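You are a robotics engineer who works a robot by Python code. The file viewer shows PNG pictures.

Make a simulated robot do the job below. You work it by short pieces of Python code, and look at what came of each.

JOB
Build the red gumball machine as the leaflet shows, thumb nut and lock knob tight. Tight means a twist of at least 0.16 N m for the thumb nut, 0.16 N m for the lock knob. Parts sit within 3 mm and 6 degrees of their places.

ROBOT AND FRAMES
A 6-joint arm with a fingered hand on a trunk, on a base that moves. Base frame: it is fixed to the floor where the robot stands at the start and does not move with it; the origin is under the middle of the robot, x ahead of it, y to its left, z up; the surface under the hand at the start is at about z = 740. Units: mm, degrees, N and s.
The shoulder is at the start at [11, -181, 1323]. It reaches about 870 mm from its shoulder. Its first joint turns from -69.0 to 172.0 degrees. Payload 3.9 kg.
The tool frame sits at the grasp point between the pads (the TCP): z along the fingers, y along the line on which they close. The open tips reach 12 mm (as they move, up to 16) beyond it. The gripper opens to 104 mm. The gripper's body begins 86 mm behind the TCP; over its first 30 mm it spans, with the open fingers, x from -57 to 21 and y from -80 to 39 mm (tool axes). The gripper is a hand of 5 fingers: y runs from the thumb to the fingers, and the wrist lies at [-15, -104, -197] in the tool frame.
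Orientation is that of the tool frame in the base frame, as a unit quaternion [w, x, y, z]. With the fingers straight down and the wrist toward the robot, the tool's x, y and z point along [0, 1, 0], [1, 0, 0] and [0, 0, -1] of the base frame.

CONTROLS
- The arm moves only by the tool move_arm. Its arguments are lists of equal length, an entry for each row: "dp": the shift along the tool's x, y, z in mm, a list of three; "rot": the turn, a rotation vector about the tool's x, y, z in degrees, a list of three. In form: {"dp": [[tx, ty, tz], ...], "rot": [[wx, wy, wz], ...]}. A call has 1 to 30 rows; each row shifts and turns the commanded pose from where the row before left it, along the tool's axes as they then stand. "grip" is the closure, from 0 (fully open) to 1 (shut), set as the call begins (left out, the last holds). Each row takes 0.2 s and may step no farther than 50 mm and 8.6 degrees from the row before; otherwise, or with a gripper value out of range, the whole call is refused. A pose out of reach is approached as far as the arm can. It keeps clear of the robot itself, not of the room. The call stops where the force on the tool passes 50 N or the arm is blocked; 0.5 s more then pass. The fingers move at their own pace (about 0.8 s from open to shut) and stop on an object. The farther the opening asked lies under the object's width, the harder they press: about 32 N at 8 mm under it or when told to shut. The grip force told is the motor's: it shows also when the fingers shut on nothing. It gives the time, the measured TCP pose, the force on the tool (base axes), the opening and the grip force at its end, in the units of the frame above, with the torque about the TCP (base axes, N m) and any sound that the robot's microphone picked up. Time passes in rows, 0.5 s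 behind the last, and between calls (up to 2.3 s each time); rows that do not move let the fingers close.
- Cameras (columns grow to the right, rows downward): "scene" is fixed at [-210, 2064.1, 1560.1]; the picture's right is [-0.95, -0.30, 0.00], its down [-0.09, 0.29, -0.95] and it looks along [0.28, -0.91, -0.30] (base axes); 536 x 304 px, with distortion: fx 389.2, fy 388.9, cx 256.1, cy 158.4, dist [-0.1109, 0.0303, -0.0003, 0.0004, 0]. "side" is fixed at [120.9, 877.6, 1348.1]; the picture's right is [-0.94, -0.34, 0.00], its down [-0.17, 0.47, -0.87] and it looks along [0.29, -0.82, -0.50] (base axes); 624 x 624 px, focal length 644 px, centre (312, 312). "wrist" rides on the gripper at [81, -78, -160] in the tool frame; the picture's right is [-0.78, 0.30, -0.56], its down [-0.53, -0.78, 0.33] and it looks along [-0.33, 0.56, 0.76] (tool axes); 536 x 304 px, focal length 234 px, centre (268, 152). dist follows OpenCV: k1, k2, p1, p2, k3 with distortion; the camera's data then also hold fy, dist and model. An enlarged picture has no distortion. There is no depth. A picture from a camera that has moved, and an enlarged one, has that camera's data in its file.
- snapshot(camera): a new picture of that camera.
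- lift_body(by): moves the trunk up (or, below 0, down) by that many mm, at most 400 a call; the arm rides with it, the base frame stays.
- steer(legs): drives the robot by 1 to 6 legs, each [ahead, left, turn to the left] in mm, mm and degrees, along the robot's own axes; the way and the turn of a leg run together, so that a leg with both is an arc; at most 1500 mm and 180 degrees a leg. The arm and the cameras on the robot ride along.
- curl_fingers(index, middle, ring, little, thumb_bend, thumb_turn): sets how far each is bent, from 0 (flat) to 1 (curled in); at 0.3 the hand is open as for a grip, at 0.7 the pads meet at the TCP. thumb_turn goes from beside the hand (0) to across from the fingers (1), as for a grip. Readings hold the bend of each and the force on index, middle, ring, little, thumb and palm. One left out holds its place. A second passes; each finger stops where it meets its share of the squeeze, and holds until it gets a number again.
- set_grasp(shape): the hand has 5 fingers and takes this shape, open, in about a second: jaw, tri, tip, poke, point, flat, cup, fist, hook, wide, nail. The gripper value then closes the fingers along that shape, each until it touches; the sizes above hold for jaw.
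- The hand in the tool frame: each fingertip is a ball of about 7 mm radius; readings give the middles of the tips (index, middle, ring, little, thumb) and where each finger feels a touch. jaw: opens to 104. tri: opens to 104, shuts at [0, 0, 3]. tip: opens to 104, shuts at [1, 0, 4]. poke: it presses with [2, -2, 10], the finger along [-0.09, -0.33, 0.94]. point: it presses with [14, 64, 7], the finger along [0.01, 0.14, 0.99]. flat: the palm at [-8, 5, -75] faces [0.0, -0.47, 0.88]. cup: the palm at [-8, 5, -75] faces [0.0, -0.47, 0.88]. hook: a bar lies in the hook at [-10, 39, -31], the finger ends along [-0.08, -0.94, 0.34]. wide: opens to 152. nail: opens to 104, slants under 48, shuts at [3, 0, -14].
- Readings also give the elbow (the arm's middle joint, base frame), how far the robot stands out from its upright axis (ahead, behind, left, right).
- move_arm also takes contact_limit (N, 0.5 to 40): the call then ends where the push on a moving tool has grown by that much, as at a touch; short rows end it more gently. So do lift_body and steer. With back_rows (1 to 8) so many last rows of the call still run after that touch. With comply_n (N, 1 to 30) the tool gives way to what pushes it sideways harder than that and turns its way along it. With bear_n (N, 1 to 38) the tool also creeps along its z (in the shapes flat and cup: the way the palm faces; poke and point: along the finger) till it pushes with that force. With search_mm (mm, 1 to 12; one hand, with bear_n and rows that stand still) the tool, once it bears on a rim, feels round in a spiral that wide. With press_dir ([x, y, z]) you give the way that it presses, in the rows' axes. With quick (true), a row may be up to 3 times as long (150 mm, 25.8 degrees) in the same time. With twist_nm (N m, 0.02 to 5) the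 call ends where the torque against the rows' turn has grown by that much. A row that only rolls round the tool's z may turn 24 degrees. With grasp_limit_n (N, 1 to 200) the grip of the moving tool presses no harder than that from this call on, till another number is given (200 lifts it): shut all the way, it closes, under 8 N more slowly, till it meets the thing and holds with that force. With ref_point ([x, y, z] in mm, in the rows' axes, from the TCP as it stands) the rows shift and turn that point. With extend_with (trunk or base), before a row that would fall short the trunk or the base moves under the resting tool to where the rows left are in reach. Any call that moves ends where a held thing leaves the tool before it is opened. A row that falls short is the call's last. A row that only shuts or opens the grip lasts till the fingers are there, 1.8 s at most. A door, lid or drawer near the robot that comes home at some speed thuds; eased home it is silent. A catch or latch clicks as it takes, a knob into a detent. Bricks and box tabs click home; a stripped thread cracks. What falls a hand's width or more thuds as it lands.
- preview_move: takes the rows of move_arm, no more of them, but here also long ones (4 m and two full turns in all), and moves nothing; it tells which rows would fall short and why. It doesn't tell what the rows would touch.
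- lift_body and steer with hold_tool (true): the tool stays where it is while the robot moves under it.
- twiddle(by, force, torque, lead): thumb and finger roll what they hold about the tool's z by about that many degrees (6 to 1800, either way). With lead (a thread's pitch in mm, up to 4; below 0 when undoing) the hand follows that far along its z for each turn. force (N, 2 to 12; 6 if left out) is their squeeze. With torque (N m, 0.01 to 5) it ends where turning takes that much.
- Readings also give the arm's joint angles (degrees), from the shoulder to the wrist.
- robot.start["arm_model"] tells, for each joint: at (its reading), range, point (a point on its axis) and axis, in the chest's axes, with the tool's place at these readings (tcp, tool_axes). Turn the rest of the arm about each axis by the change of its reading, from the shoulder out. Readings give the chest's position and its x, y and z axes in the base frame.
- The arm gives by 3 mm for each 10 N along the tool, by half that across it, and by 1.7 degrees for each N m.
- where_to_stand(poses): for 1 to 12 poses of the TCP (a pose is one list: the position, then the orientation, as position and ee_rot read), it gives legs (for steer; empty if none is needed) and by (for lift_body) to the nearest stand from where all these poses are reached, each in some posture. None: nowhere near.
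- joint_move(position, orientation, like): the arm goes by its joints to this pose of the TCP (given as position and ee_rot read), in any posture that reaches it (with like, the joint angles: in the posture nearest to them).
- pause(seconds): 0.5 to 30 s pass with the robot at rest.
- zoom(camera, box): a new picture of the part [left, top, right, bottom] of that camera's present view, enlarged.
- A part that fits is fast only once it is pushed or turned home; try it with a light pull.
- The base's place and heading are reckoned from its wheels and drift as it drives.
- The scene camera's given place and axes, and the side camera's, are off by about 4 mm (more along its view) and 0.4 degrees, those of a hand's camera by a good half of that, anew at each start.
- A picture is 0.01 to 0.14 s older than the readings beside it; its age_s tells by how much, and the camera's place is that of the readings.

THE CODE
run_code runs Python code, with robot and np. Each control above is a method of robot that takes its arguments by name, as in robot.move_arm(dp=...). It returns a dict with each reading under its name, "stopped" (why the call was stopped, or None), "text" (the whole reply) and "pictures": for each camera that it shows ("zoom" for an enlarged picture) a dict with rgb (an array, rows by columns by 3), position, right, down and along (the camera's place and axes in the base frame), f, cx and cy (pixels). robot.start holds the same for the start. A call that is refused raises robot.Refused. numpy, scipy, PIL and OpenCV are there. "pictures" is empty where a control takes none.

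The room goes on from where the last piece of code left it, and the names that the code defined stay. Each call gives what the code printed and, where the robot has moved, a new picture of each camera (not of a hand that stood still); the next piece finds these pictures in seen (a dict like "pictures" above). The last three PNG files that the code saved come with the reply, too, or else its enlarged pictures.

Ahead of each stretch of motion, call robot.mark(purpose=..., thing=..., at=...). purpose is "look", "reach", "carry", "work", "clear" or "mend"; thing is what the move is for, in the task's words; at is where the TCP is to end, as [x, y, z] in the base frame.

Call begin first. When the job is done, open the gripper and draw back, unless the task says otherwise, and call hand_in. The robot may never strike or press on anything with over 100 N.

Request:
begin()

```text
The code runs in /workdir/runs/start0.
time_s: 0.0
position: [449.0, -238.2, 1037.2]
ee_rot: [-0.001, 0.707, 0.707, 0.001]
force: [-0.4, 0.7, -0.4]
moment: [0.01, 0.05, 0.01]
width: 103.7
finger_force: 0.0
shape: jaw
bend: [0.3, 0.3, 0.3, 0.3, 0.3, 0.97]
finger forces: [0.1, 0.1, 0.0, 0.0, 0.0, 0.0]
fingertips: [[6.3, 57.9, 2.4], [-10.6, 58.8, 4.2], [-28.5, 58.9, -0.4], [-43.6, 57.6, -19.4], [-0.1, -59.5, 1.9]]
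joint angles: [16.3, 37.3, 0.0, 117.9, -145.6, 91.9, -163.5]
elbow: [113.8, -380.9, 1077.7]
trunk travel left (down, up): [-425.0, 32.0]
robot x, y, heading: [-1.2, 3.7, -0.1]
stands out: [525.0, 284.0, 284.0, 458.0]
chest position: [-28.5, -2.0, 1325.7]
chest axes: [[1.0, 0.0, -0.0037], [0.0, 1.0, 0.0015], [0.0037, -0.0015, 1.0]]
at 0 s; pictures: scene, wrist, side
```

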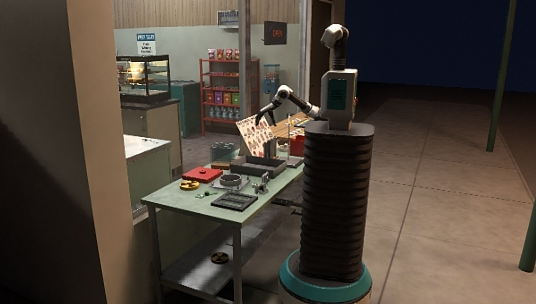

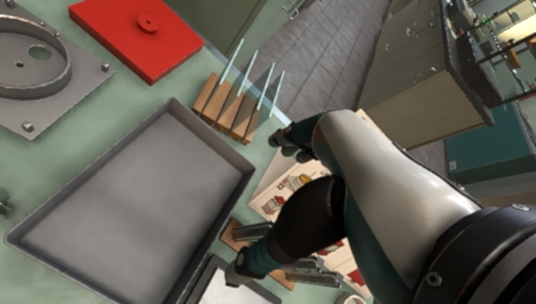

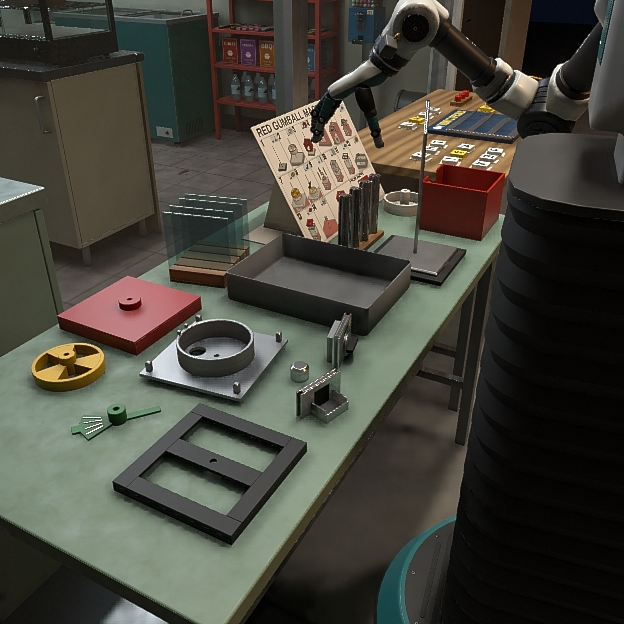

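```python
from PIL import Image
import json
print(robot.start.keys())
print(robot.start['arm_model'])
for k,v in robot.start['pictures'].items():
    print(k,{a:(b if a!='rgb' else b.shape) for a,b in v.items()})
z=robot.zoom(camera='side',box=[245,90,395,250])
p=z['pictures']['zoom']; print({a:(b if a!='rgb' else b.shape) for a,b in p.items()})
Image.fromarray(p['rgb']).save('a.png')
```

```text
dict_keys(['stopped', 'text', 'time_s', 'position', 'ee_rot', 'force', 'moment', 'width', 'finger_force', 'shape', 'bend', 'finger forces', 'fingertips', 'joint angles', 'elbow', 'trunk travel left (down, up)', 'robot x, y, heading', 'stands out', 'chest position', 'chest axes', 'pictures', 'arm_model'])
{'at': [16.27, 37.25, 0.0, 117.93, -145.57, 91.87, -163.53], 'range': [[-66.0, 170.0], [-23.0, 147.0], [0.0, 0.0], [2.0, 144.0], [-164.0, 164.0], [-115.0, 115.0], [-172.0, 172.0]], 'point': [[39.7, -109.7, -1.3], [39.7, -179.4, -1.2], [61.8, -239.6, -76.9], [142.2, -380.1, -245.3], [233.6, -368.5, -202.9], [372.9, -250.7, -88.9], [406.2, -250.8, -132.7]], 'axis': [[0.0, -1.0, 0.0015], [-0.9599, -0.0004, -0.2804], [0.0, 0.0, 0.0], [-0.1697, -0.7951, 0.5822], [0.7436, 0.2844, 0.6051], [-0.2257, 0.9587, -0.1733], [0.6048, -0.0016, -0.7964]], 'slides': [False, False, False, False, False, False, False], 'tcp': [478.1, -236.1, -285.7], 'tool_axes': [[0.0001, 1.0, -0.0019], [1.0, -0.0001, 0.0038], [0.0038, -0.0019, -1.0]]}
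scene {'position': array([-210. , 2064.1, 1560.1]), 'right': array([-0.9544, -0.2987,  0.    ]), 'down': array([-0.0898,  0.287 , -0.9537]), 'along': array([ 0.2848, -0.9102, -0.3007]), 'f': 389.2, 'cx': 256.1, 'cy': 158.4, 'fy': 388.9, 'dist': array([-0.1109,  0.0303, -0.0003,  0.0004,  0.    ]), 'model': 'radial', 'age_s': 0.084, 'rgb': (304, 536, 3)}
wrist {'position': array([ 370.3, -158.4, 1198.1]), 'right': array([ 0.2964, -0.7763,  0.5563]), 'down': array([-0.7766, -0.5349, -0.3326]), 'along': array([ 0.5558, -0.3336, -0.7615]), 'f': 234.1, 'cx': 268.0, 'cy': 152.0, 'age_s': 0.032, 'rgb': (304, 536, 3)}
side {'position': array([ 120.9,  877.6, 1348.1]), 'right': array([-0.9422, -0.335 ,  0.    ]), 'down': array([-0.1671,  0.4699, -0.8667]), 'along': array([ 0.2904, -0.8167, -0.4988]), 'f': 644.1, 'cx': 312.0, 'cy': 312.0, 'age_s': 0.082, 'rgb': (624, 624, 3)}
{'position': array([ 120.9,  877.6, 1348.1]), 'right': array([-0.9422, -0.335 ,  0.    ]), 'down': array([-0.1671,  0.4699, -0.8667]), 'along': array([ 0.2904, -0.8167, -0.4988]), 'f': 2511.9, 'cx': 280.8, 'cy': 865.8, 'age_s': 0.082, 'rgb': (624, 624, 3)}
at 0 s; pictures: a.png
```

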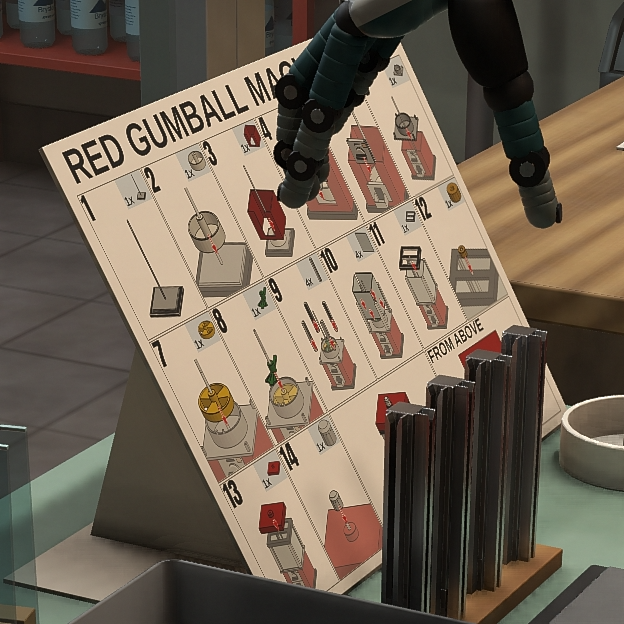

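```python
import cv2
def Z(cam,box,name=None):
    z=robot.zoom(camera=cam,box=box)
    p=z['pictures']['zoom']
    if name: Image.fromarray(p['rgb']).save(name)
    return p
Z('side',[255,105,335,185],'a.png')
Z('side',[275,160,355,240],'b.png')
Z('side',[305,100,385,190],'c.png')
```

```text
at 0 s; pictures: a.png, b.png, c.png
```

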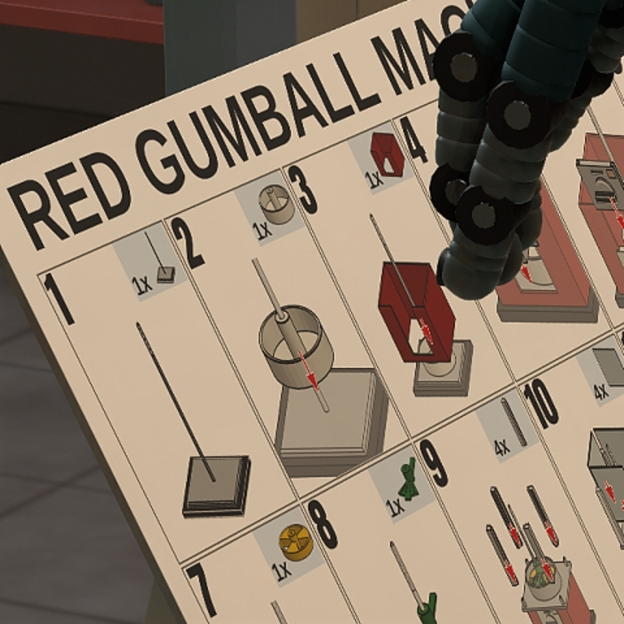

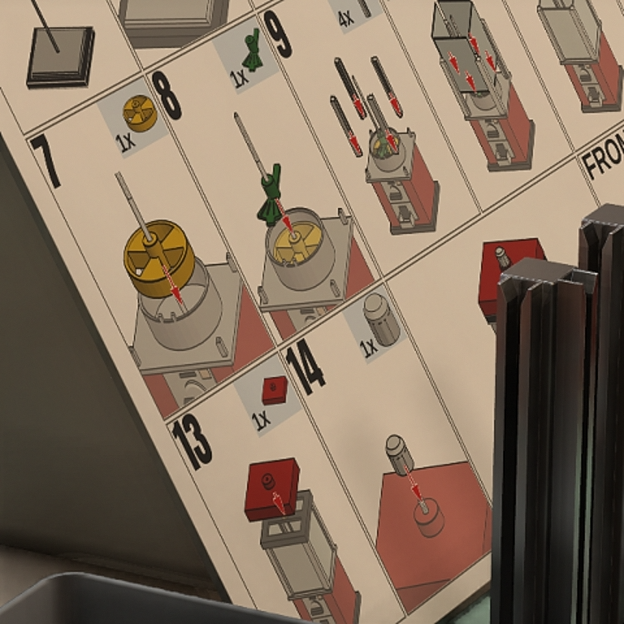

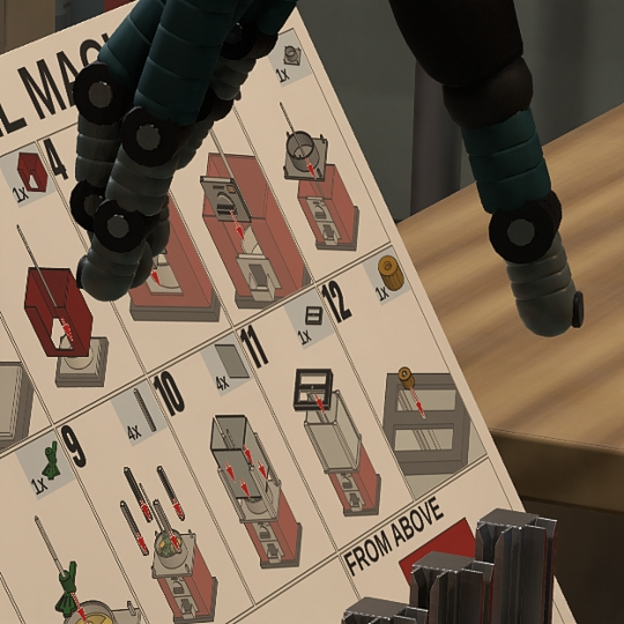

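```python
Z('side',[360,90,520,290],'a.png')
Z('side',[130,290,300,420],'b.png')
Z('side',[275,300,385,430],'c.png')
```

```text
at 0 s; pictures: a.png, b.png, c.png
```

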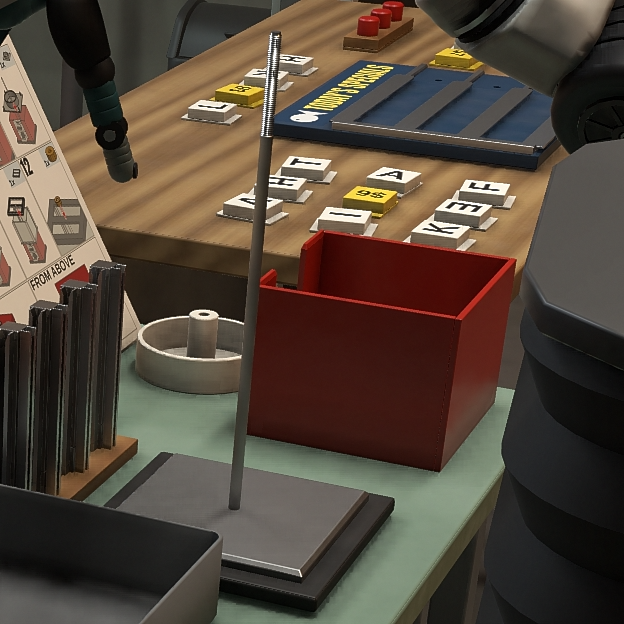

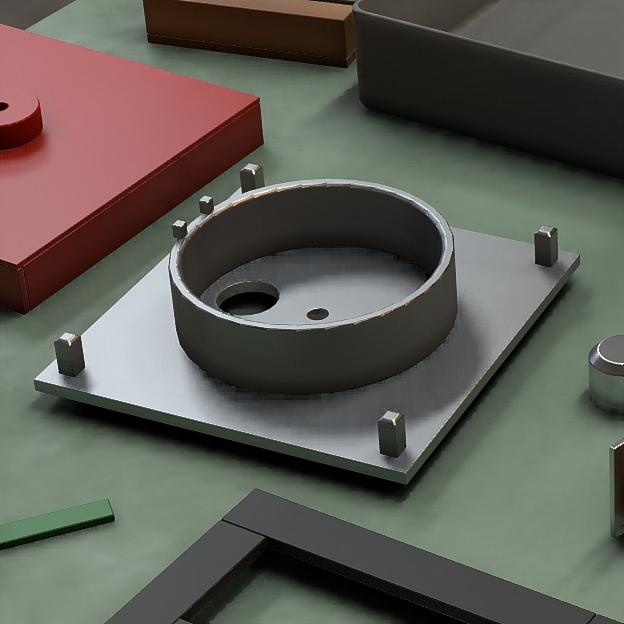

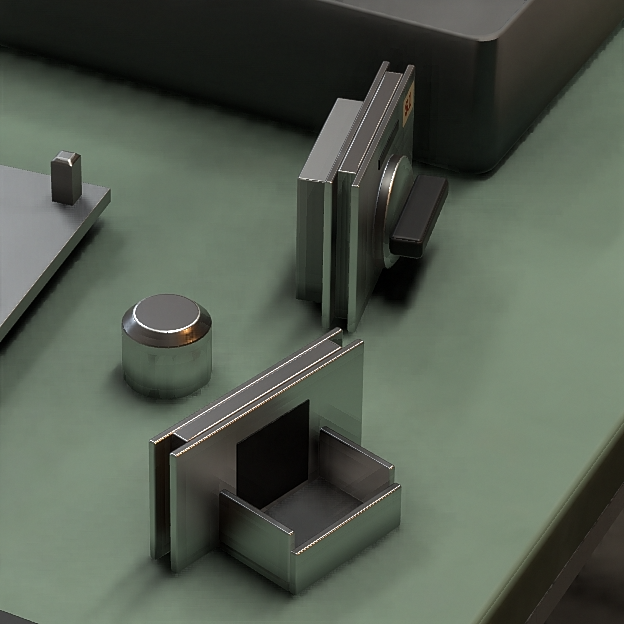

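```python
Z('side',[20,260,210,450],'a.png')
Z('side',[150,180,270,300],'b.png')
Z('side',[100,380,320,560],'c.png')
```

```text
at 0 s; pictures: a.png, b.png, c.png
```

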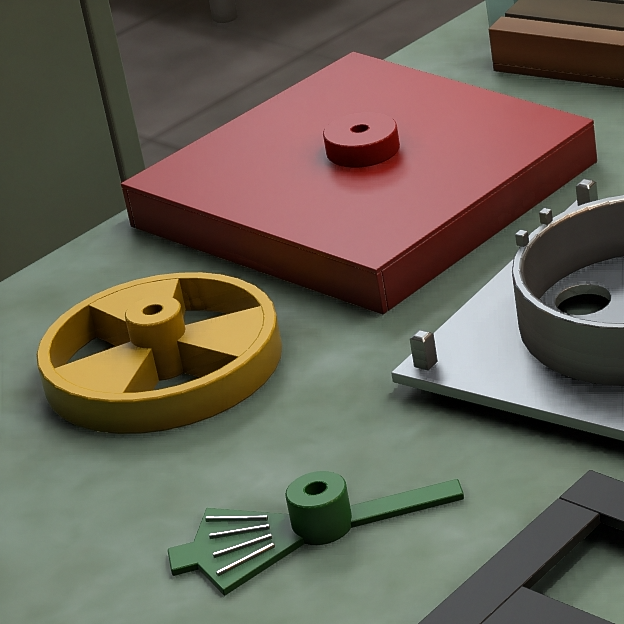

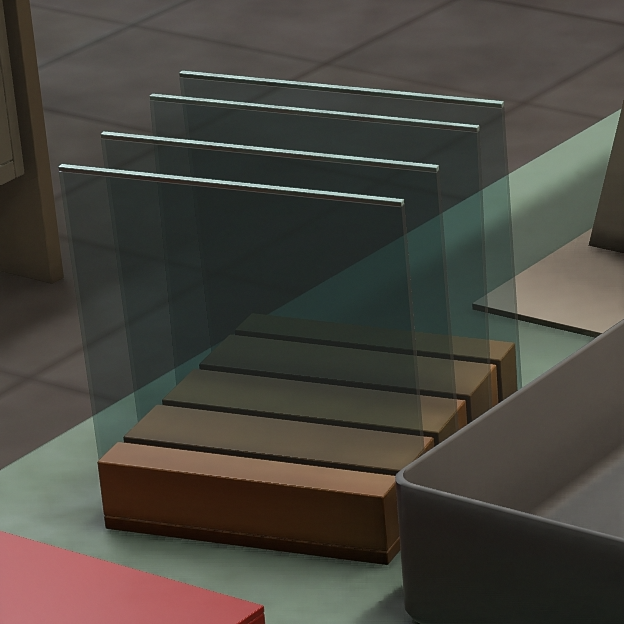

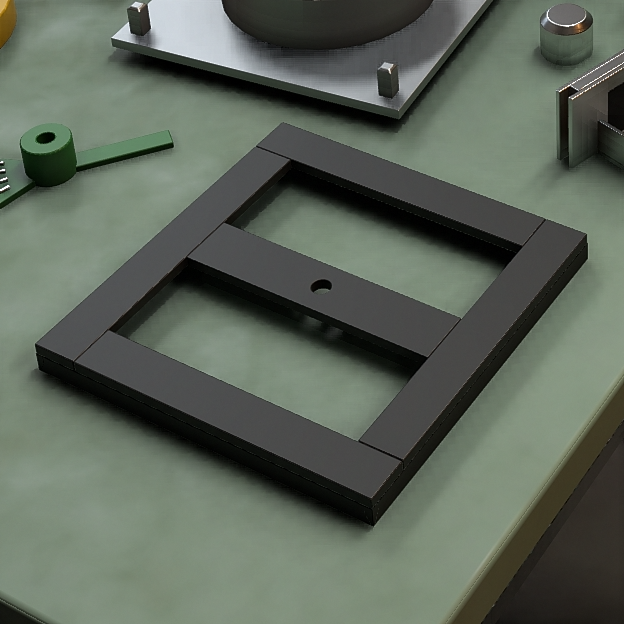

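```python
Z('scene',[135,100,335,230],'a.png')
Z('wrist',[0,0,268,152],'b.png')
Z('wrist',[180,152,400,304],'c.png')
```

```text
at 0 s; pictures: a.png, b.png, c.png
```

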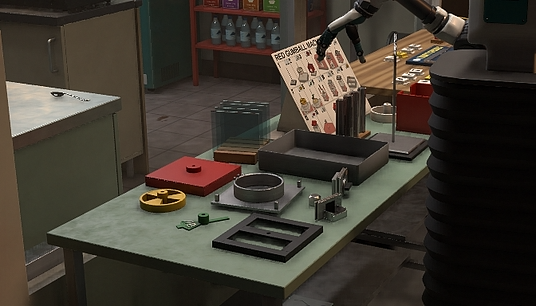

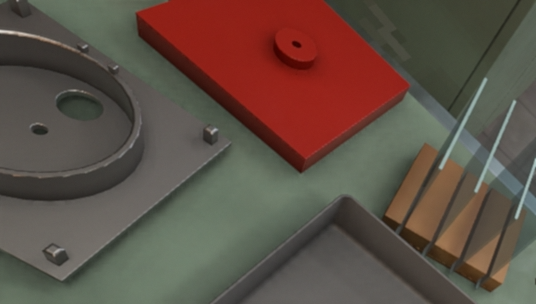

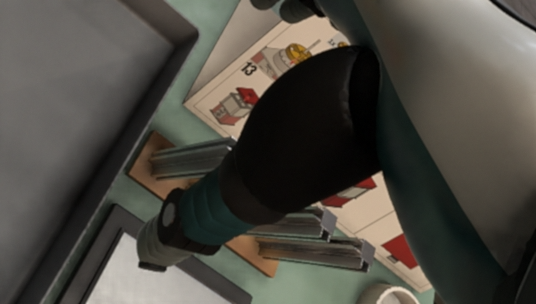

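```python
Z('scene',[170,225,270,285],'a.png')
Z('scene',[230,125,320,180],'b.png')
Z('wrist',[0,100,300,304],'c.png')
```

```text
at 0 s; pictures: a.png, b.png, c.png
```

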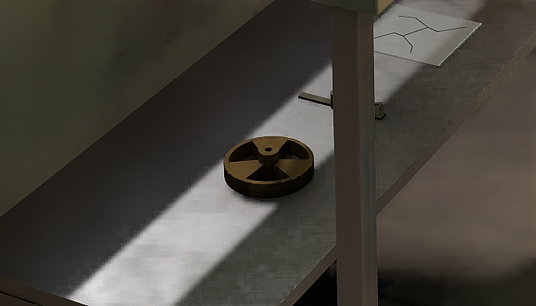

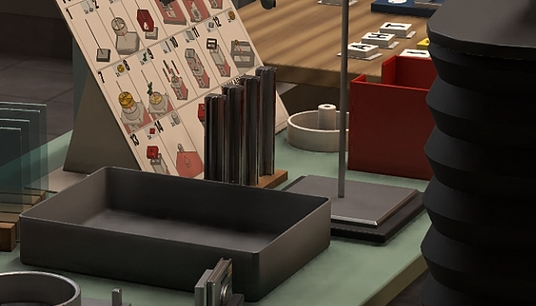

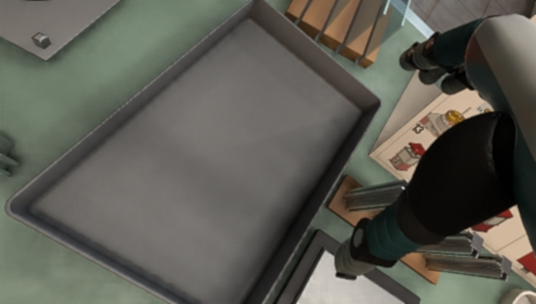

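```python
from scipy.spatial.transform import Rotation as Rot
np.set_printoptions(precision=1,suppress=True,linewidth=150)
def ray(p,u,v):
    d=p['along']+p['right']*(u-p['cx'])/p['f']+p['down']*(v-p['cy'])/p.get('fy',p['f'])
    return d/np.linalg.norm(d)
def onz(p,u,v,z):
    d=ray(p,u,v); t=(z-p['position'][2])/d[2]; return p['position']+t*d
def proj(p,X):
    X=np.asarray(X,float); d=X-p['position']
    zz=d@p['along']
    return np.stack([p['cx']+p['f']*(d@p['right'])/zz,p['cy']+p.get('fy',p['f'])*(d@p['down'])/zz],-1)
def tri(obs):
    A=np.zeros((3,3));b=np.zeros(3)
    for p,u,v in obs:
        d=ray(p,u,v);M=np.eye(3)-np.outer(d,d);A+=M;b+=M@p['position']
    X=np.linalg.solve(A,b)
    return X,[proj(p,X)-np.array([u,v]) for p,u,v in obs]
def hgt(p,u,v,xy):
    d=ray(p,u,v);o=p['position'];t=((np.array(xy[:2])-o[:2])@d[:2])/(d[:2]@d[:2]);return o+t*d
S0=robot.start['pictures']['side'];W0=robot.start['pictures']['wrist']
pA=Z('side',[360,90,520,290]);pB=Z('side',[130,290,300,420]);pC=Z('side',[275,300,385,430])
pD=Z('side',[20,260,210,450]);pE=Z('side',[150,180,270,300]);pF=Z('side',[100,380,320,560])
pW=Z('wrist',[0,0,268,152])
print('lid hole',tri([(pD,360,128),(pW,296,44)]))
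print('lid corner top',tri([(pD,594,121),(pW,410,86)]))
print('lid corner top',tri([(pD,594,121),(pW,302,166)]))
print('lid corner bot',tri([(pD,596,161),(pW,302,173)]))
print('hopper hole',tri([(pB,317,313),(pW,39,128)]))
print('hopper corner',tri([(pB,580,254),(pW,63,277)]))
for n,p,u,v in [('base c1',pA,313,612),('base c2',pA,394,510),('base c3',pA,162,462),('body1',pA,441,470),('body2',pA,248,433),('body3',pA,496,397),('frame',pF,374,524),('frame',pF,38,367),('frame',pF,587,256),('lid',pD,384,313),('lid',pD,131,226),('lid',pD,596,161),('knob',pC,167,378),('chute',pC,175,571),('coin',pC,350,332),('rack',pE,106,529),('rack',pE,388,563)]:
    print(n,onz(p,u,v,740))
```

```text
lid hole (array([778.3,  17.6, 780.5]), [array([3.3, 3.1]), array([ 1.1, -2.1])])
lid corner top (array([735.6, -94.9, 789.3]), [array([-63.2, -77.5]), array([-34. ,  45.5])])
lid corner top (array([671.4, -59. , 763.2]), [array([8.6, 6. ]), array([ 2.7, -5.3])])
lid corner bot (array([676.1, -58.9, 738.6]), [array([2.9, 2. ]), array([ 0.9, -1.7])])
hopper hole (array([565.9,  93.2, 753.2]), [array([4.2, 2.2]), array([ 1.4, -2.4])])
hopper corner (array([473.9,   6.1, 753.1]), [array([1.6, 0.6]), array([ 0.7, -1. ])])
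base c1 [ 264.2 -304.8  740. ]
base c2 [ 236.5 -482.7  740. ]
base c3 [ 414.2 -511.5  740. ]
body1 [ 213.2 -567.   740. ]
body2 [ 364.1 -589.6  740. ]
body3 [ 188.8 -732.4  740. ]
frame [381.  424.3 740. ]
frame [562.  396.1 740. ]
frame [353.5 244.3 740. ]
lid [705.2 120.  740. ]
lid [884.6  92.4 740. ]
lid [677.5 -58.2 740. ]
knob [421.5  90.7 740. ]
chute [384.  183.9 740. ]
coin [371.9  44.8 740. ]
rack [ 791.9 -138.1  740. ]
rack [ 673.7 -149.5  740. ]
at 0 s; pictures: 022_zoom.png, 023_zoom.png, 024_zoom.png
```

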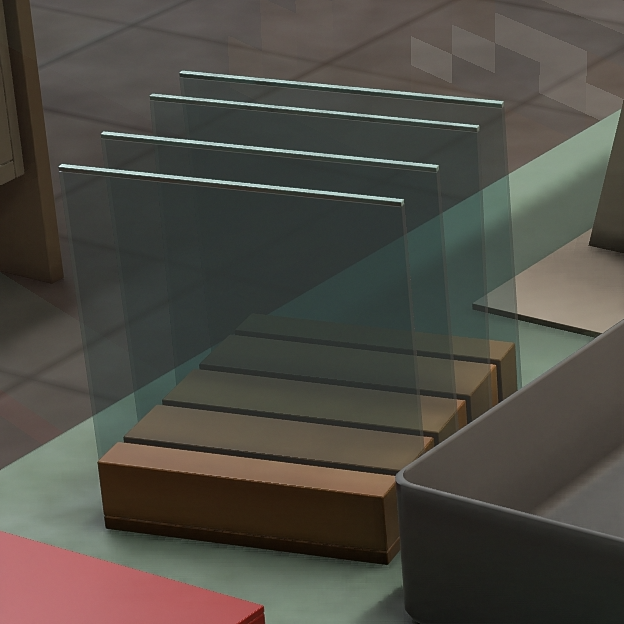

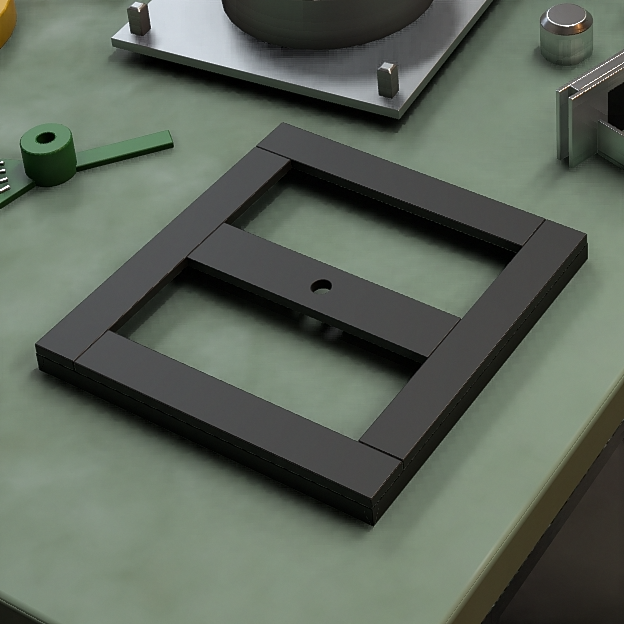

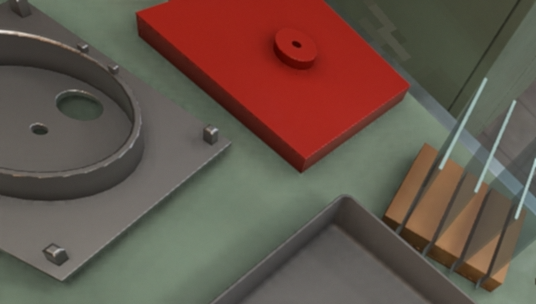

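```python
def mosaic(cam,box,scale=6,tile=104):
    l,t,r,b=box
    base=robot.snapshot(camera=cam)['pictures'][cam]
    W=int((r-l)*scale);H=int((b-t)*scale)
    out=np.zeros((H,W,3),np.uint8)
    f=base['f']*scale;cx=(base['cx']-l)*scale;cy=(base['cy']-t)*scale
    bh,bw=base['rgb'].shape[:2]
    tw=tile;th=tile*bh/bw
    for y in np.arange(t,b,th-4):
        for x in np.arange(l,r,tw-4):
            x0=min(x-2,bw-tw);y0=min(y-2,bh-th);x0=max(x0,0);y0=max(y0,0)
            p=Z(cam,[float(x0),float(y0),float(x0+tw),float(y0+th)])
            s=f/p['f']
            M=np.array([[s,0,cx-s*p['cx']+0.5*s-0.5],[0,s,cy-s*p['cy']+0.5*s-0.5]])
            im=cv2.warpAffine(p['rgb'],M,(W,H),flags=cv2.INTER_CUBIC)
            m=cv2.warpAffine(np.ones(p['rgb'].shape[:2],np.uint8),M,(W,H),flags=cv2.INTER_NEAREST)
            m=cv2.erode(m,np.ones((3,3),np.uint8))
            out[m>0]=im[m>0]
    q=dict(p);q.update(rgb=out,f=f,cx=cx,cy=cy);q.pop('fy',None)
    return q
L=mosaic('side',[245,90,405,250])
Image.fromarray(L['rgb']).save('a.png')
```

```text
at 0 s; pictures: a.png
```

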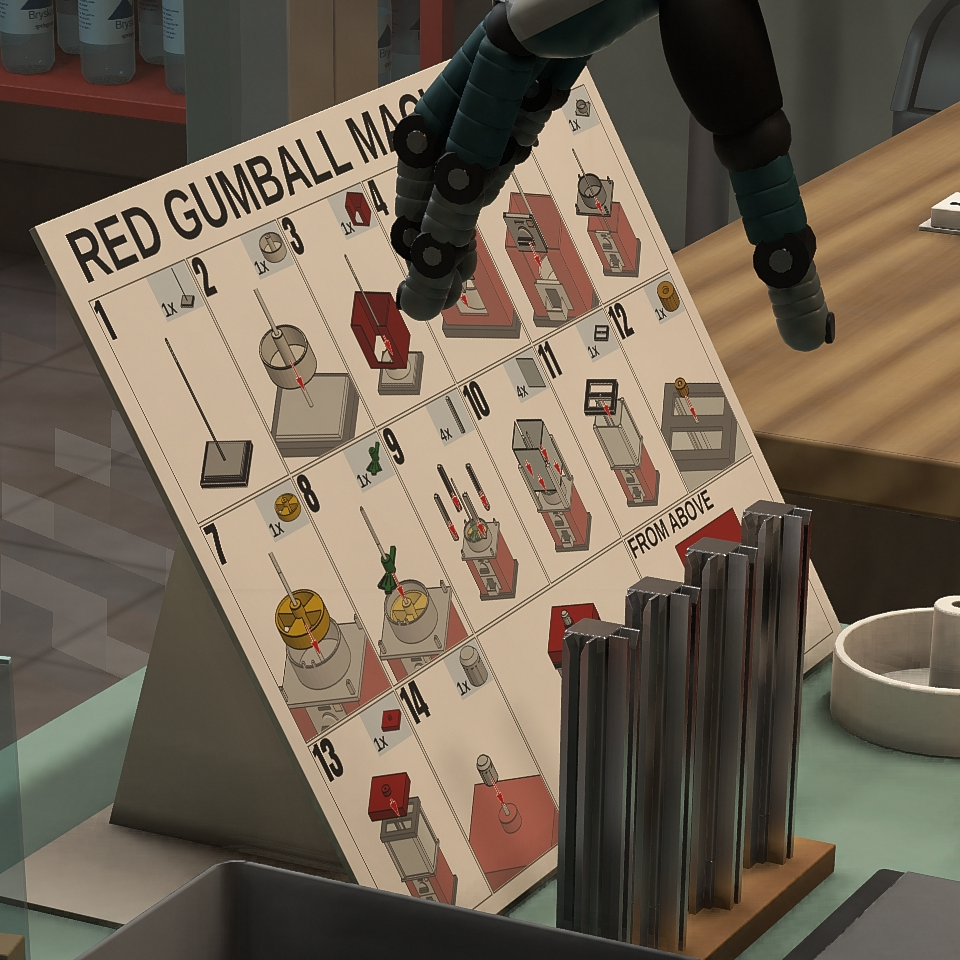

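```python
# grid points: top-left of cell1, top-right of cell6, bottom-left of row2, bottom-right row2
src=np.float32([[89,301],[587,84],[307,742],[750,455]])
s=300
dst=np.float32([[0,0],[6*s,0],[0,2*1.3*s],[6*s,2*1.3*s]])+30
Hm=cv2.getPerspectiveTransform(src,dst)
R=cv2.warpPerspective(L['rgb'],Hm,(6*s+60,int(3*1.3*s)+60),flags=cv2.INTER_CUBIC)
Image.fromarray(R[:830,:950]).save('a.png')
Image.fromarray(R[:830,910:]).save('b.png')
Image.fromarray(R[790:,:]).save('c.png')
```

```text
at 0 s; pictures: a.png, b.png, c.png
```

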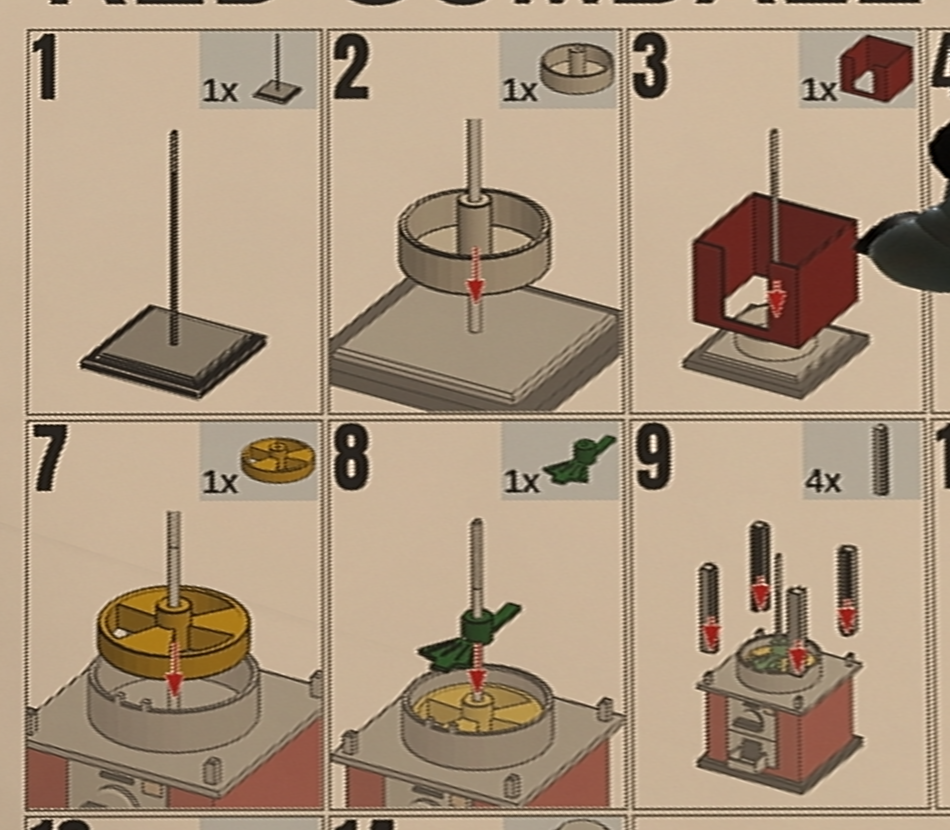

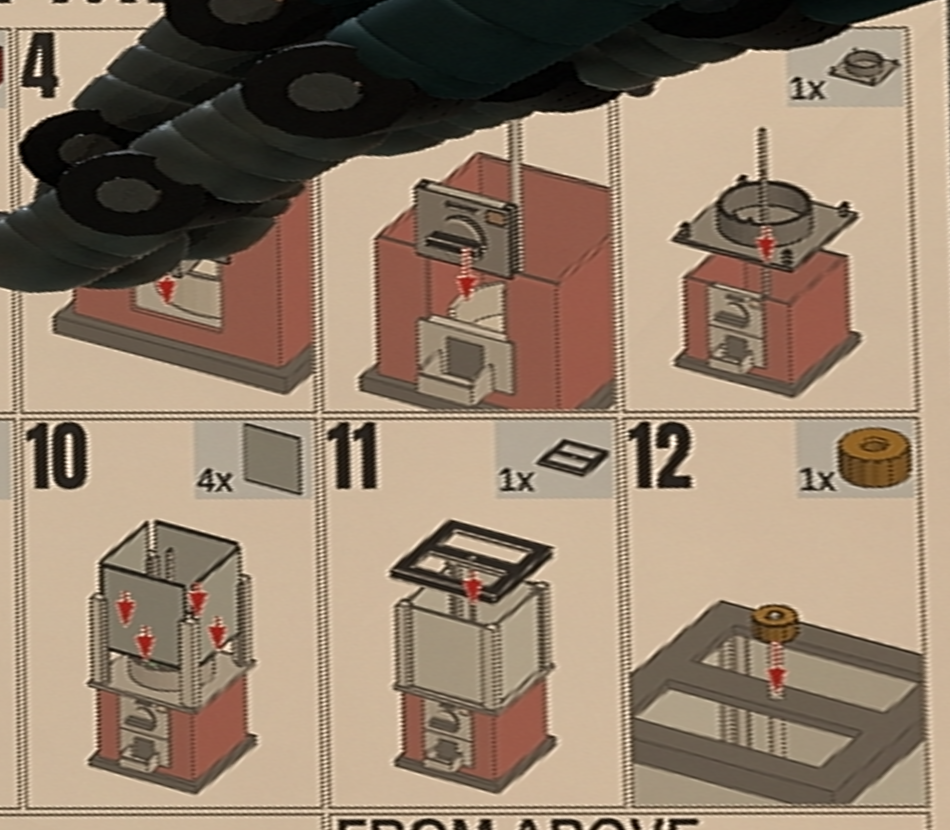

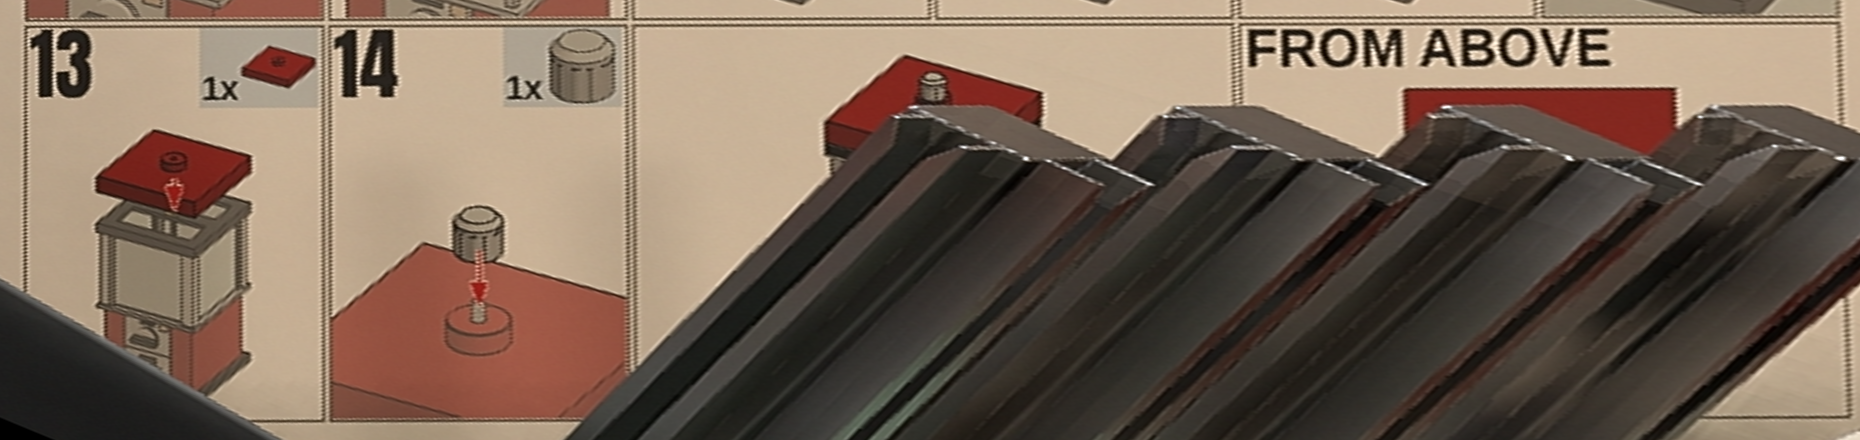

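```python
pH=Z('side',[295,0,545,250],'a.png')
M1=mosaic('side',[370,90,520,295]);Image.fromarray(M1['rgb']).save('b.png')
Z('scene',[235,70,335,127],'c.png')
```

```text
at 0 s; pictures: a.png, b.png, c.png
```

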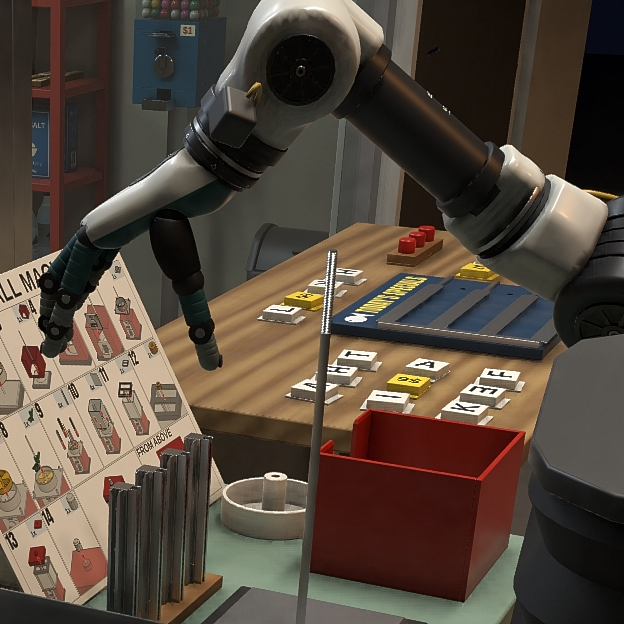

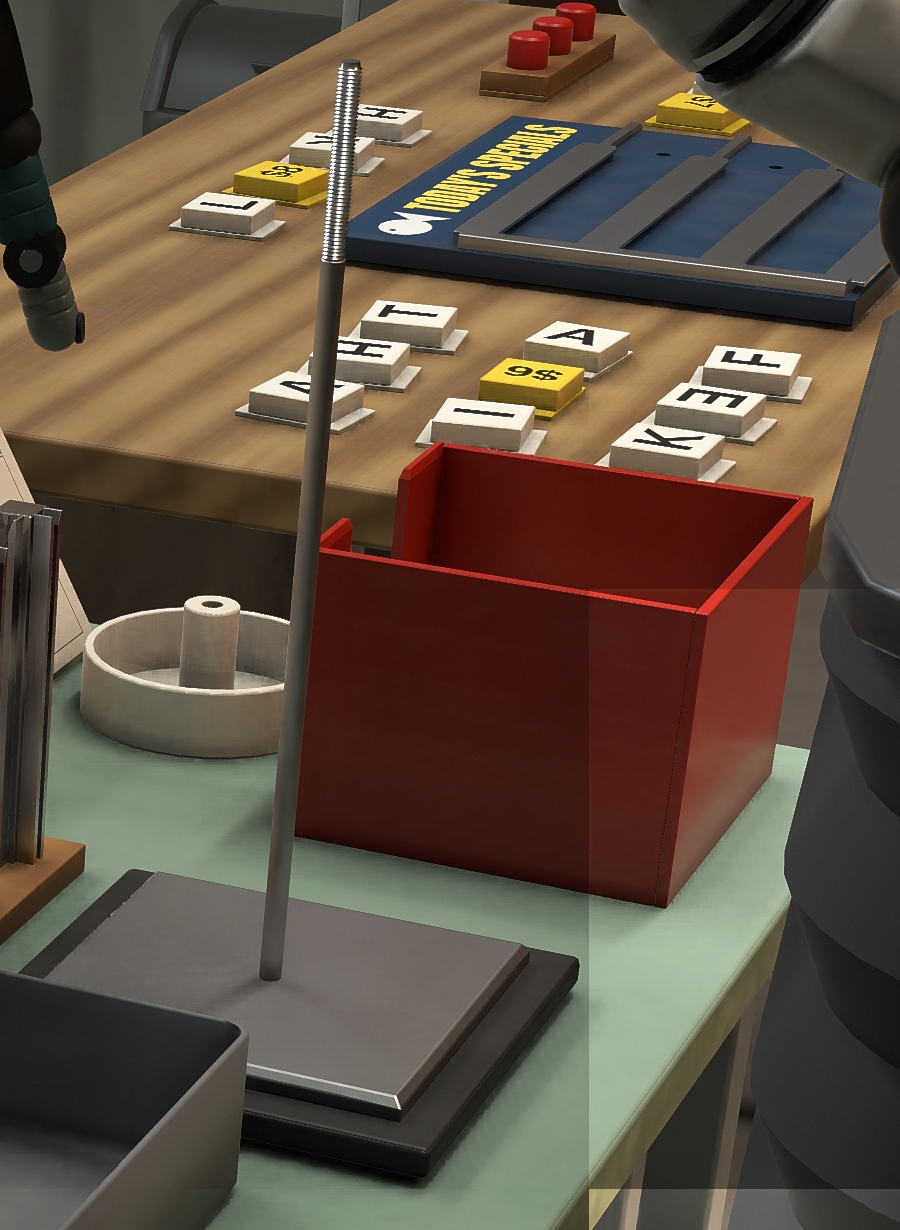

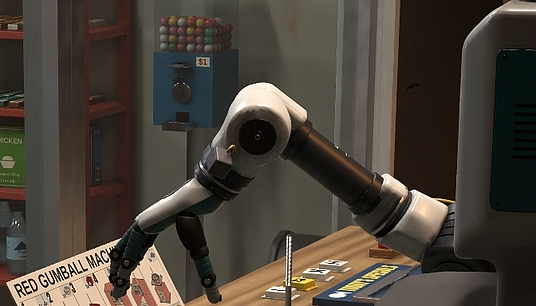

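```python
p=M1
c1=onz(p,425,1176,740);c2=onz(p,579,979,740)
print(c1,c2,np.linalg.norm(c1-c2),np.degrees(np.arctan2(*(c1-c2)[[0,1]])))
print('base top',hgt(p,426,1152,c1),hgt(p,579,960,c2))
zb=752
for u,v in [(426,1152),(579,960),(133,869)]: print(onz(p,u,v,752))
for z in [756,758,760]:
    print(z,[onz(p,u,v,z) for u,v in [(399,1099),(523,943),(156,872),(270,977)]])
r0=onz(p,270,977,760)
print('rod top',hgt(p,349,62,r0),'thread',hgt(p,333,262,r0))
print('rod dia',22/p['f']*((r0-p['position'])@p['along']))
b1=onz(p,667,906,740);b2=onz(p,296,835,740);b3=onz(p,771,775,740)
print('body',b1,b2,b3,hgt(p,707,614,b1),hgt(p,812,498,b3))
zt=hgt(p,707,614,b1)[2]
for u,v in [(707,614),(812,498),(441,442),(320,550),(350,518),(399,478),(697,609),(798,499)]: print(onz(p,u,v,zt))
cf=onz(p,205,758,740);print('cup front',cf,hgt(p,205,694,cf))
zc=hgt(p,205,694,cf)[2]
for u,v in [(83,652),(205,694),(205,607)]: print(onz(p,u,v,zc))
cc=(onz(p,205,694,zc)+onz(p,212,607,zc))/2
print(cc,hgt(p,212,605,cc),56/p['f']*((cc-p['position'])@p['along']),21/p['f']*((cc-p['position'])@p['along']))
```

```text
[ 263.4 -305.9  740. ] [ 236.3 -484.5  740. ] 180.6953284144381 8.613364604442213
base top [ 264.  -305.8  749.1] [ 237.2 -484.5  747.7]
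[ 263.3 -300.1  752. ]
[ 236.4 -474.7  752. ]
[ 412.4 -502.9  752. ]
756 [array([ 277.8, -328.7,  756. ]), array([ 257.4, -474. ,  756. ]), array([ 401.4, -493.7,  756. ]), array([ 340. , -412.6,  756. ])]
758 [array([ 277.3, -324.7,  758. ]), array([ 256.9, -469.5,  758. ]), array([ 400.4, -489.1,  758. ]), array([ 339.2, -408.3,  758. ])]
760 [array([ 276.8, -320.6,  760. ]), array([ 256.5, -464.9,  760. ]), array([ 399.5, -484.5,  760. ]), array([ 338.5, -403.9,  760. ])]
rod top [ 338.8 -403.9 1082.3] thread [ 338.3 -403.9 1018.3]
rod dia 7.987641989716199
body [ 213.4 -564.7  740. ] [ 364.1 -587.1  740. ] [ 188.7 -718.6  740. ] [ 214.  -564.7  858.7] [ 189.3 -718.6  859.6]
[ 214.  -564.7  858.7]
[ 189.4 -721.5  858.7]
[ 344.2 -747.1  858.7]
[ 365.1 -589.7  858.7]
[ 361.4 -633.1  858.7]
[ 352.2 -691.7  858.7]
[ 218.1 -569.1  858.7]
[ 194.7 -718.2  858.7]
cup front [ 417.3 -657.9  740. ] [ 419.3 -657.5  768.6]
[ 480.2 -690.1  768.6]
[ 419.3 -657.5  768.6]
[ 443.1 -764.8  768.6]
[ 429.7 -711.6  768.6] [ 429.7 -711.7  788.6] 24.29627524083377 9.111103215312664
at 0 s; pictures: none, as the robot has not moved
```

```python
import time
AM=robot.start['arm_model']
JI=[0,1,3,4,5,6]
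Q0=np.array(AM['at']);PT=np.array(AM['point']);AX=np.array(AM['axis']);RG=np.array(AM['range'])
for i in JI: AX[i]/=np.linalg.norm(AX[i])
T0=np.eye(4);T0[:3,:3]=Rot.from_matrix(np.array(AM['tool_axes']).T).as_matrix();T0[:3,3]=AM['tcp']
def rod_(a,t):
    K=np.array([[0,-a[2],a[1]],[a[2],0,-a[0]],[-a[1],a[0],0]]);return np.eye(3)+np.sin(t)*K+(1-np.cos(t))*K@K
def fk(q,full=False):
    T=np.eye(4);pts=[];axs=[]
    for i in JI:
        pts.append(T[:3,:3]@PT[i]+T[:3,3]);axs.append(T[:3,:3]@AX[i])
        R=rod_(AX[i],np.radians(q[i]-Q0[i]));E=np.eye(4);E[:3,:3]=R;E[:3,3]=PT[i]-R@PT[i];T=T@E
    T=T@T0
    return (T,np.array(pts),np.array(axs)) if full else T
def q2R(q): return Rot.from_quat([q[1],q[2],q[3],q[0]]).as_matrix()
def R2q(R):
    x,y,z,w=Rot.from_matrix(R).as_quat();return [float(w),float(x),float(y),float(z)]
def TT(R,p):
    T=np.eye(4);T[:3,:3]=R;T[:3,3]=p;return T
def poseT(r): return TT(q2R(r['ee_rot']),r['position'])
def chestT(r): return TT(Rot.from_matrix(np.array(r['chest axes']).T).as_matrix(),r['chest position'])
r=robot.start
print(chestT(r)@fk(r['joint angles']));print(poseT(r))
def ik(Tc,q0,it=60):
    q=np.array(q0,float)
    for k in range(it):
        T,P,A=fk(q,True)
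        e=np.r_[Tc[:3,3]-T[:3,3],200*Rot.from_matrix(Tc[:3,:3]@T[:3,:3].T).as_rotvec()]
        if np.linalg.norm(e)<0.02: return q,0.
        J=np.vstack([np.cross(A,T[:3,3]-P).T,200*A.T])
        d=np.linalg.solve(J.T@J+25*np.eye(6),J.T@e)
        m=np.abs(d).max()
        if m>0.4:d*=0.4/m
        q[JI]+=np.degrees(d)
    return q,np.linalg.norm(e)
T,P,A=fk([0,0,0,0,0,0,0],True);print(T,P,A)
Z('side',[330,165,395,260],'a.png');Z('side',[410,95,445,140],'b.png');Z('side',[335,168,385,208],'c.png')
```

```text
[[   0.     1.    -0.   448.7]
 [   1.    -0.    -0.  -238.2]
 [  -0.    -0.    -1.  1038. ]
 [   0.     0.     0.     1. ]]
[[   0.     1.     0.   449. ]
 [   1.     0.     0.  -238.2]
 [   0.     0.    -1.  1037.2]
 [   0.     0.     0.     1. ]]
[[  -0.     0.8   -0.6    4.6]
 [   1.    -0.    -0.  -227.4]
 [  -0.    -0.6   -0.8 -855.3]
 [   0.     0.     0.     1. ]] [[  39.7 -109.7   -1.3]
 [  39.7 -179.4   -1.2]
 [  69.6 -180.  -332.1]
 [  39.8 -180.1 -429. ]
 [  39.8 -242.1 -635. ]
 [  39.8 -242.2 -690. ]] [[ 0. -1.  0.]
 [-1.  0. -0.]
 [ 0. -1.  0.]
 [ 0. -0. -1.]
 [ 0. -1.  0.]
 [ 0. -0. -1.]]
at 0 s; pictures: a.png, b.png, c.png
```

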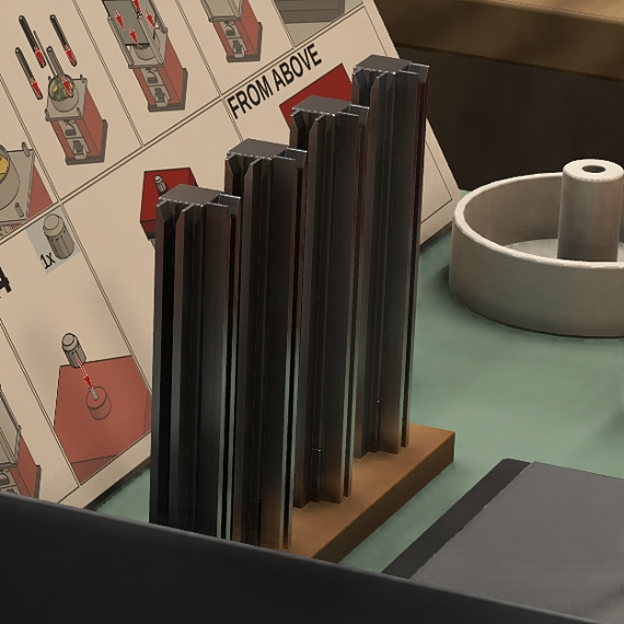

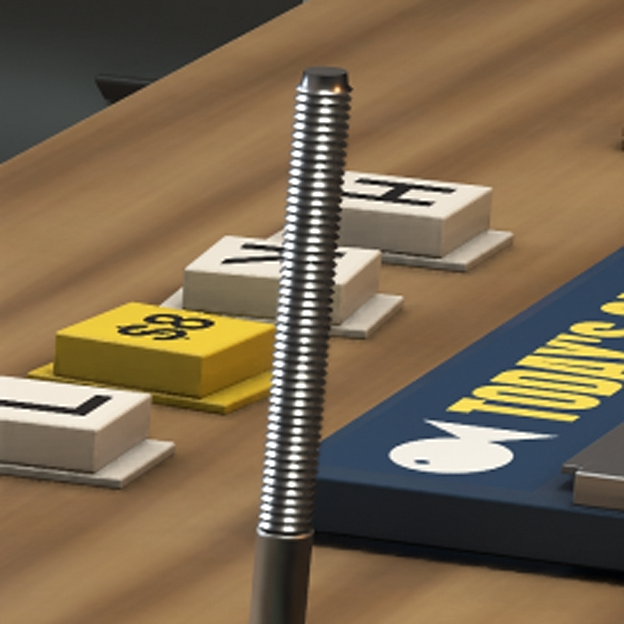

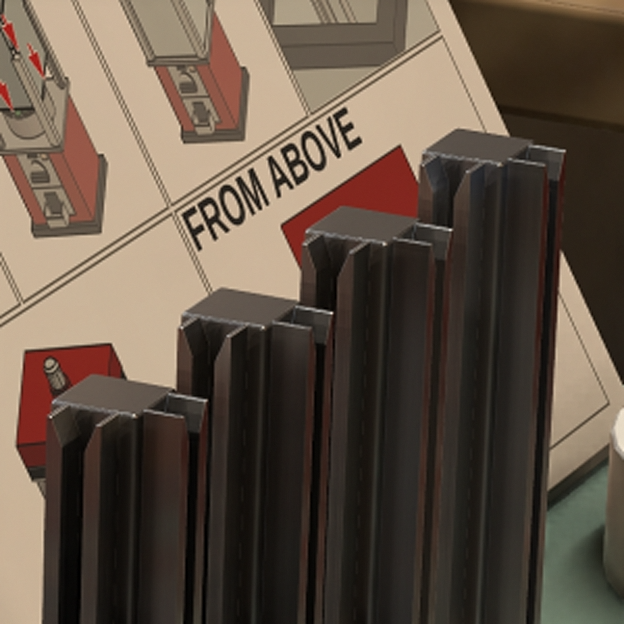

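```python
MS=mosaic('side',[10,160,520,560],scale=5,tile=124)
def topview(p,z,x0,x1,y0,y1,s=1.0,grid=50):
    # image: up = +x, left = +y
    xs=np.arange(x1,x0,-1/s);ys=np.arange(y1,y0,-1/s)
    X,Y=np.meshgrid(xs,ys,indexing='ij')
    uv=proj(p,np.stack([X,Y,np.full_like(X,z)],-1)).astype(np.float32)
    im=cv2.remap(p['rgb'],uv[...,0]-0.5,uv[...,1]-0.5,cv2.INTER_LINEAR)
    if grid:
        for x in np.arange(np.ceil(x0/grid)*grid,x1,grid):
            for y in np.arange(np.ceil(y0/grid)*grid,y1,grid):
                cv2.drawMarker(im,(int(round((y1-y)*s)),int(round((x1-x)*s))),(0,255,255),cv2.MARKER_CROSS,5,1)
            cv2.putText(im,'%d'%x,(2,int((x1-x)*s)+4),0,0.4,(255,255,0),1)
        for y in np.arange(np.ceil(y0/grid)*grid,y1,grid):
            cv2.putText(im,'%d'%y,(int((y1-y)*s)-12,12),0,0.4,(255,255,0),1)
    return im
def sv(im,n): Image.fromarray(im).save(n)
sv(topview(MS,740,100,1000,-850,600,1.0,100),'a.png')
def show(n,*a): print(n,*[np.round(x,1) for x in a])
p=pB
h=onz(p,409,486,746);show('hop corner',h)
for z in [750,752,754]: show(z,*[onz(p,u,v,z) for u,v in [(408,473),(35,381),(580,254),(317,313),(248,297)]])
zp=752
for u,v,u2,v2 in [(392,452,391,415),(71,372,68,337),(546,262,546,229)]:
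    a=onz(p,u,v,zp);show('peg',a,hgt(p,u2,v2,a))
a=onz(p,320,392,zp);show('ring front',a,hgt(p,320,328,a));zr=hgt(p,320,328,a)[2]
show('ring',*[onz(p,u,v,zr) for u,v in [(169,262),(455,240),(320,328),(320,179),(180,232),(207,208)]])
```

```text
hop corner [480.1 184.6 746. ]
750 [481.8 181.6 750. ] [662.2 176.7 750. ] [476.6   1.3 750. ] [570.9  88.  750. ] [606.7  86.7 750. ]
752 [480.6 183.9 752. ] [660.3 179.1 752. ] [475.4   4.3 752. ] [569.4  90.6 752. ] [605.1  89.4 752. ]
754 [479.4 186.2 754. ] [658.5 181.4 754. ] [474.2   7.2 754. ] [567.9  93.2 754. ] [603.5  92.  754. ]
peg [492.8 173.2 752. ] [492.2 172.9 770.8]
peg [649.3 168.  752. ] [648.5 167.4 770.2]
peg [487.9  16.1 752. ] [487.4  15.9 770.1]
ring front [540.3 145.  752. ] [538.2 143.8 784.9]
ring [624.8 119.5 784.9] [513.1  60.3 784.9] [538.2 143.8 784.9] [594.8  32.1 784.9] [632.9  95.7 784.9] [631.8  73.1 784.9]
at 0 s; pictures: a.png
```

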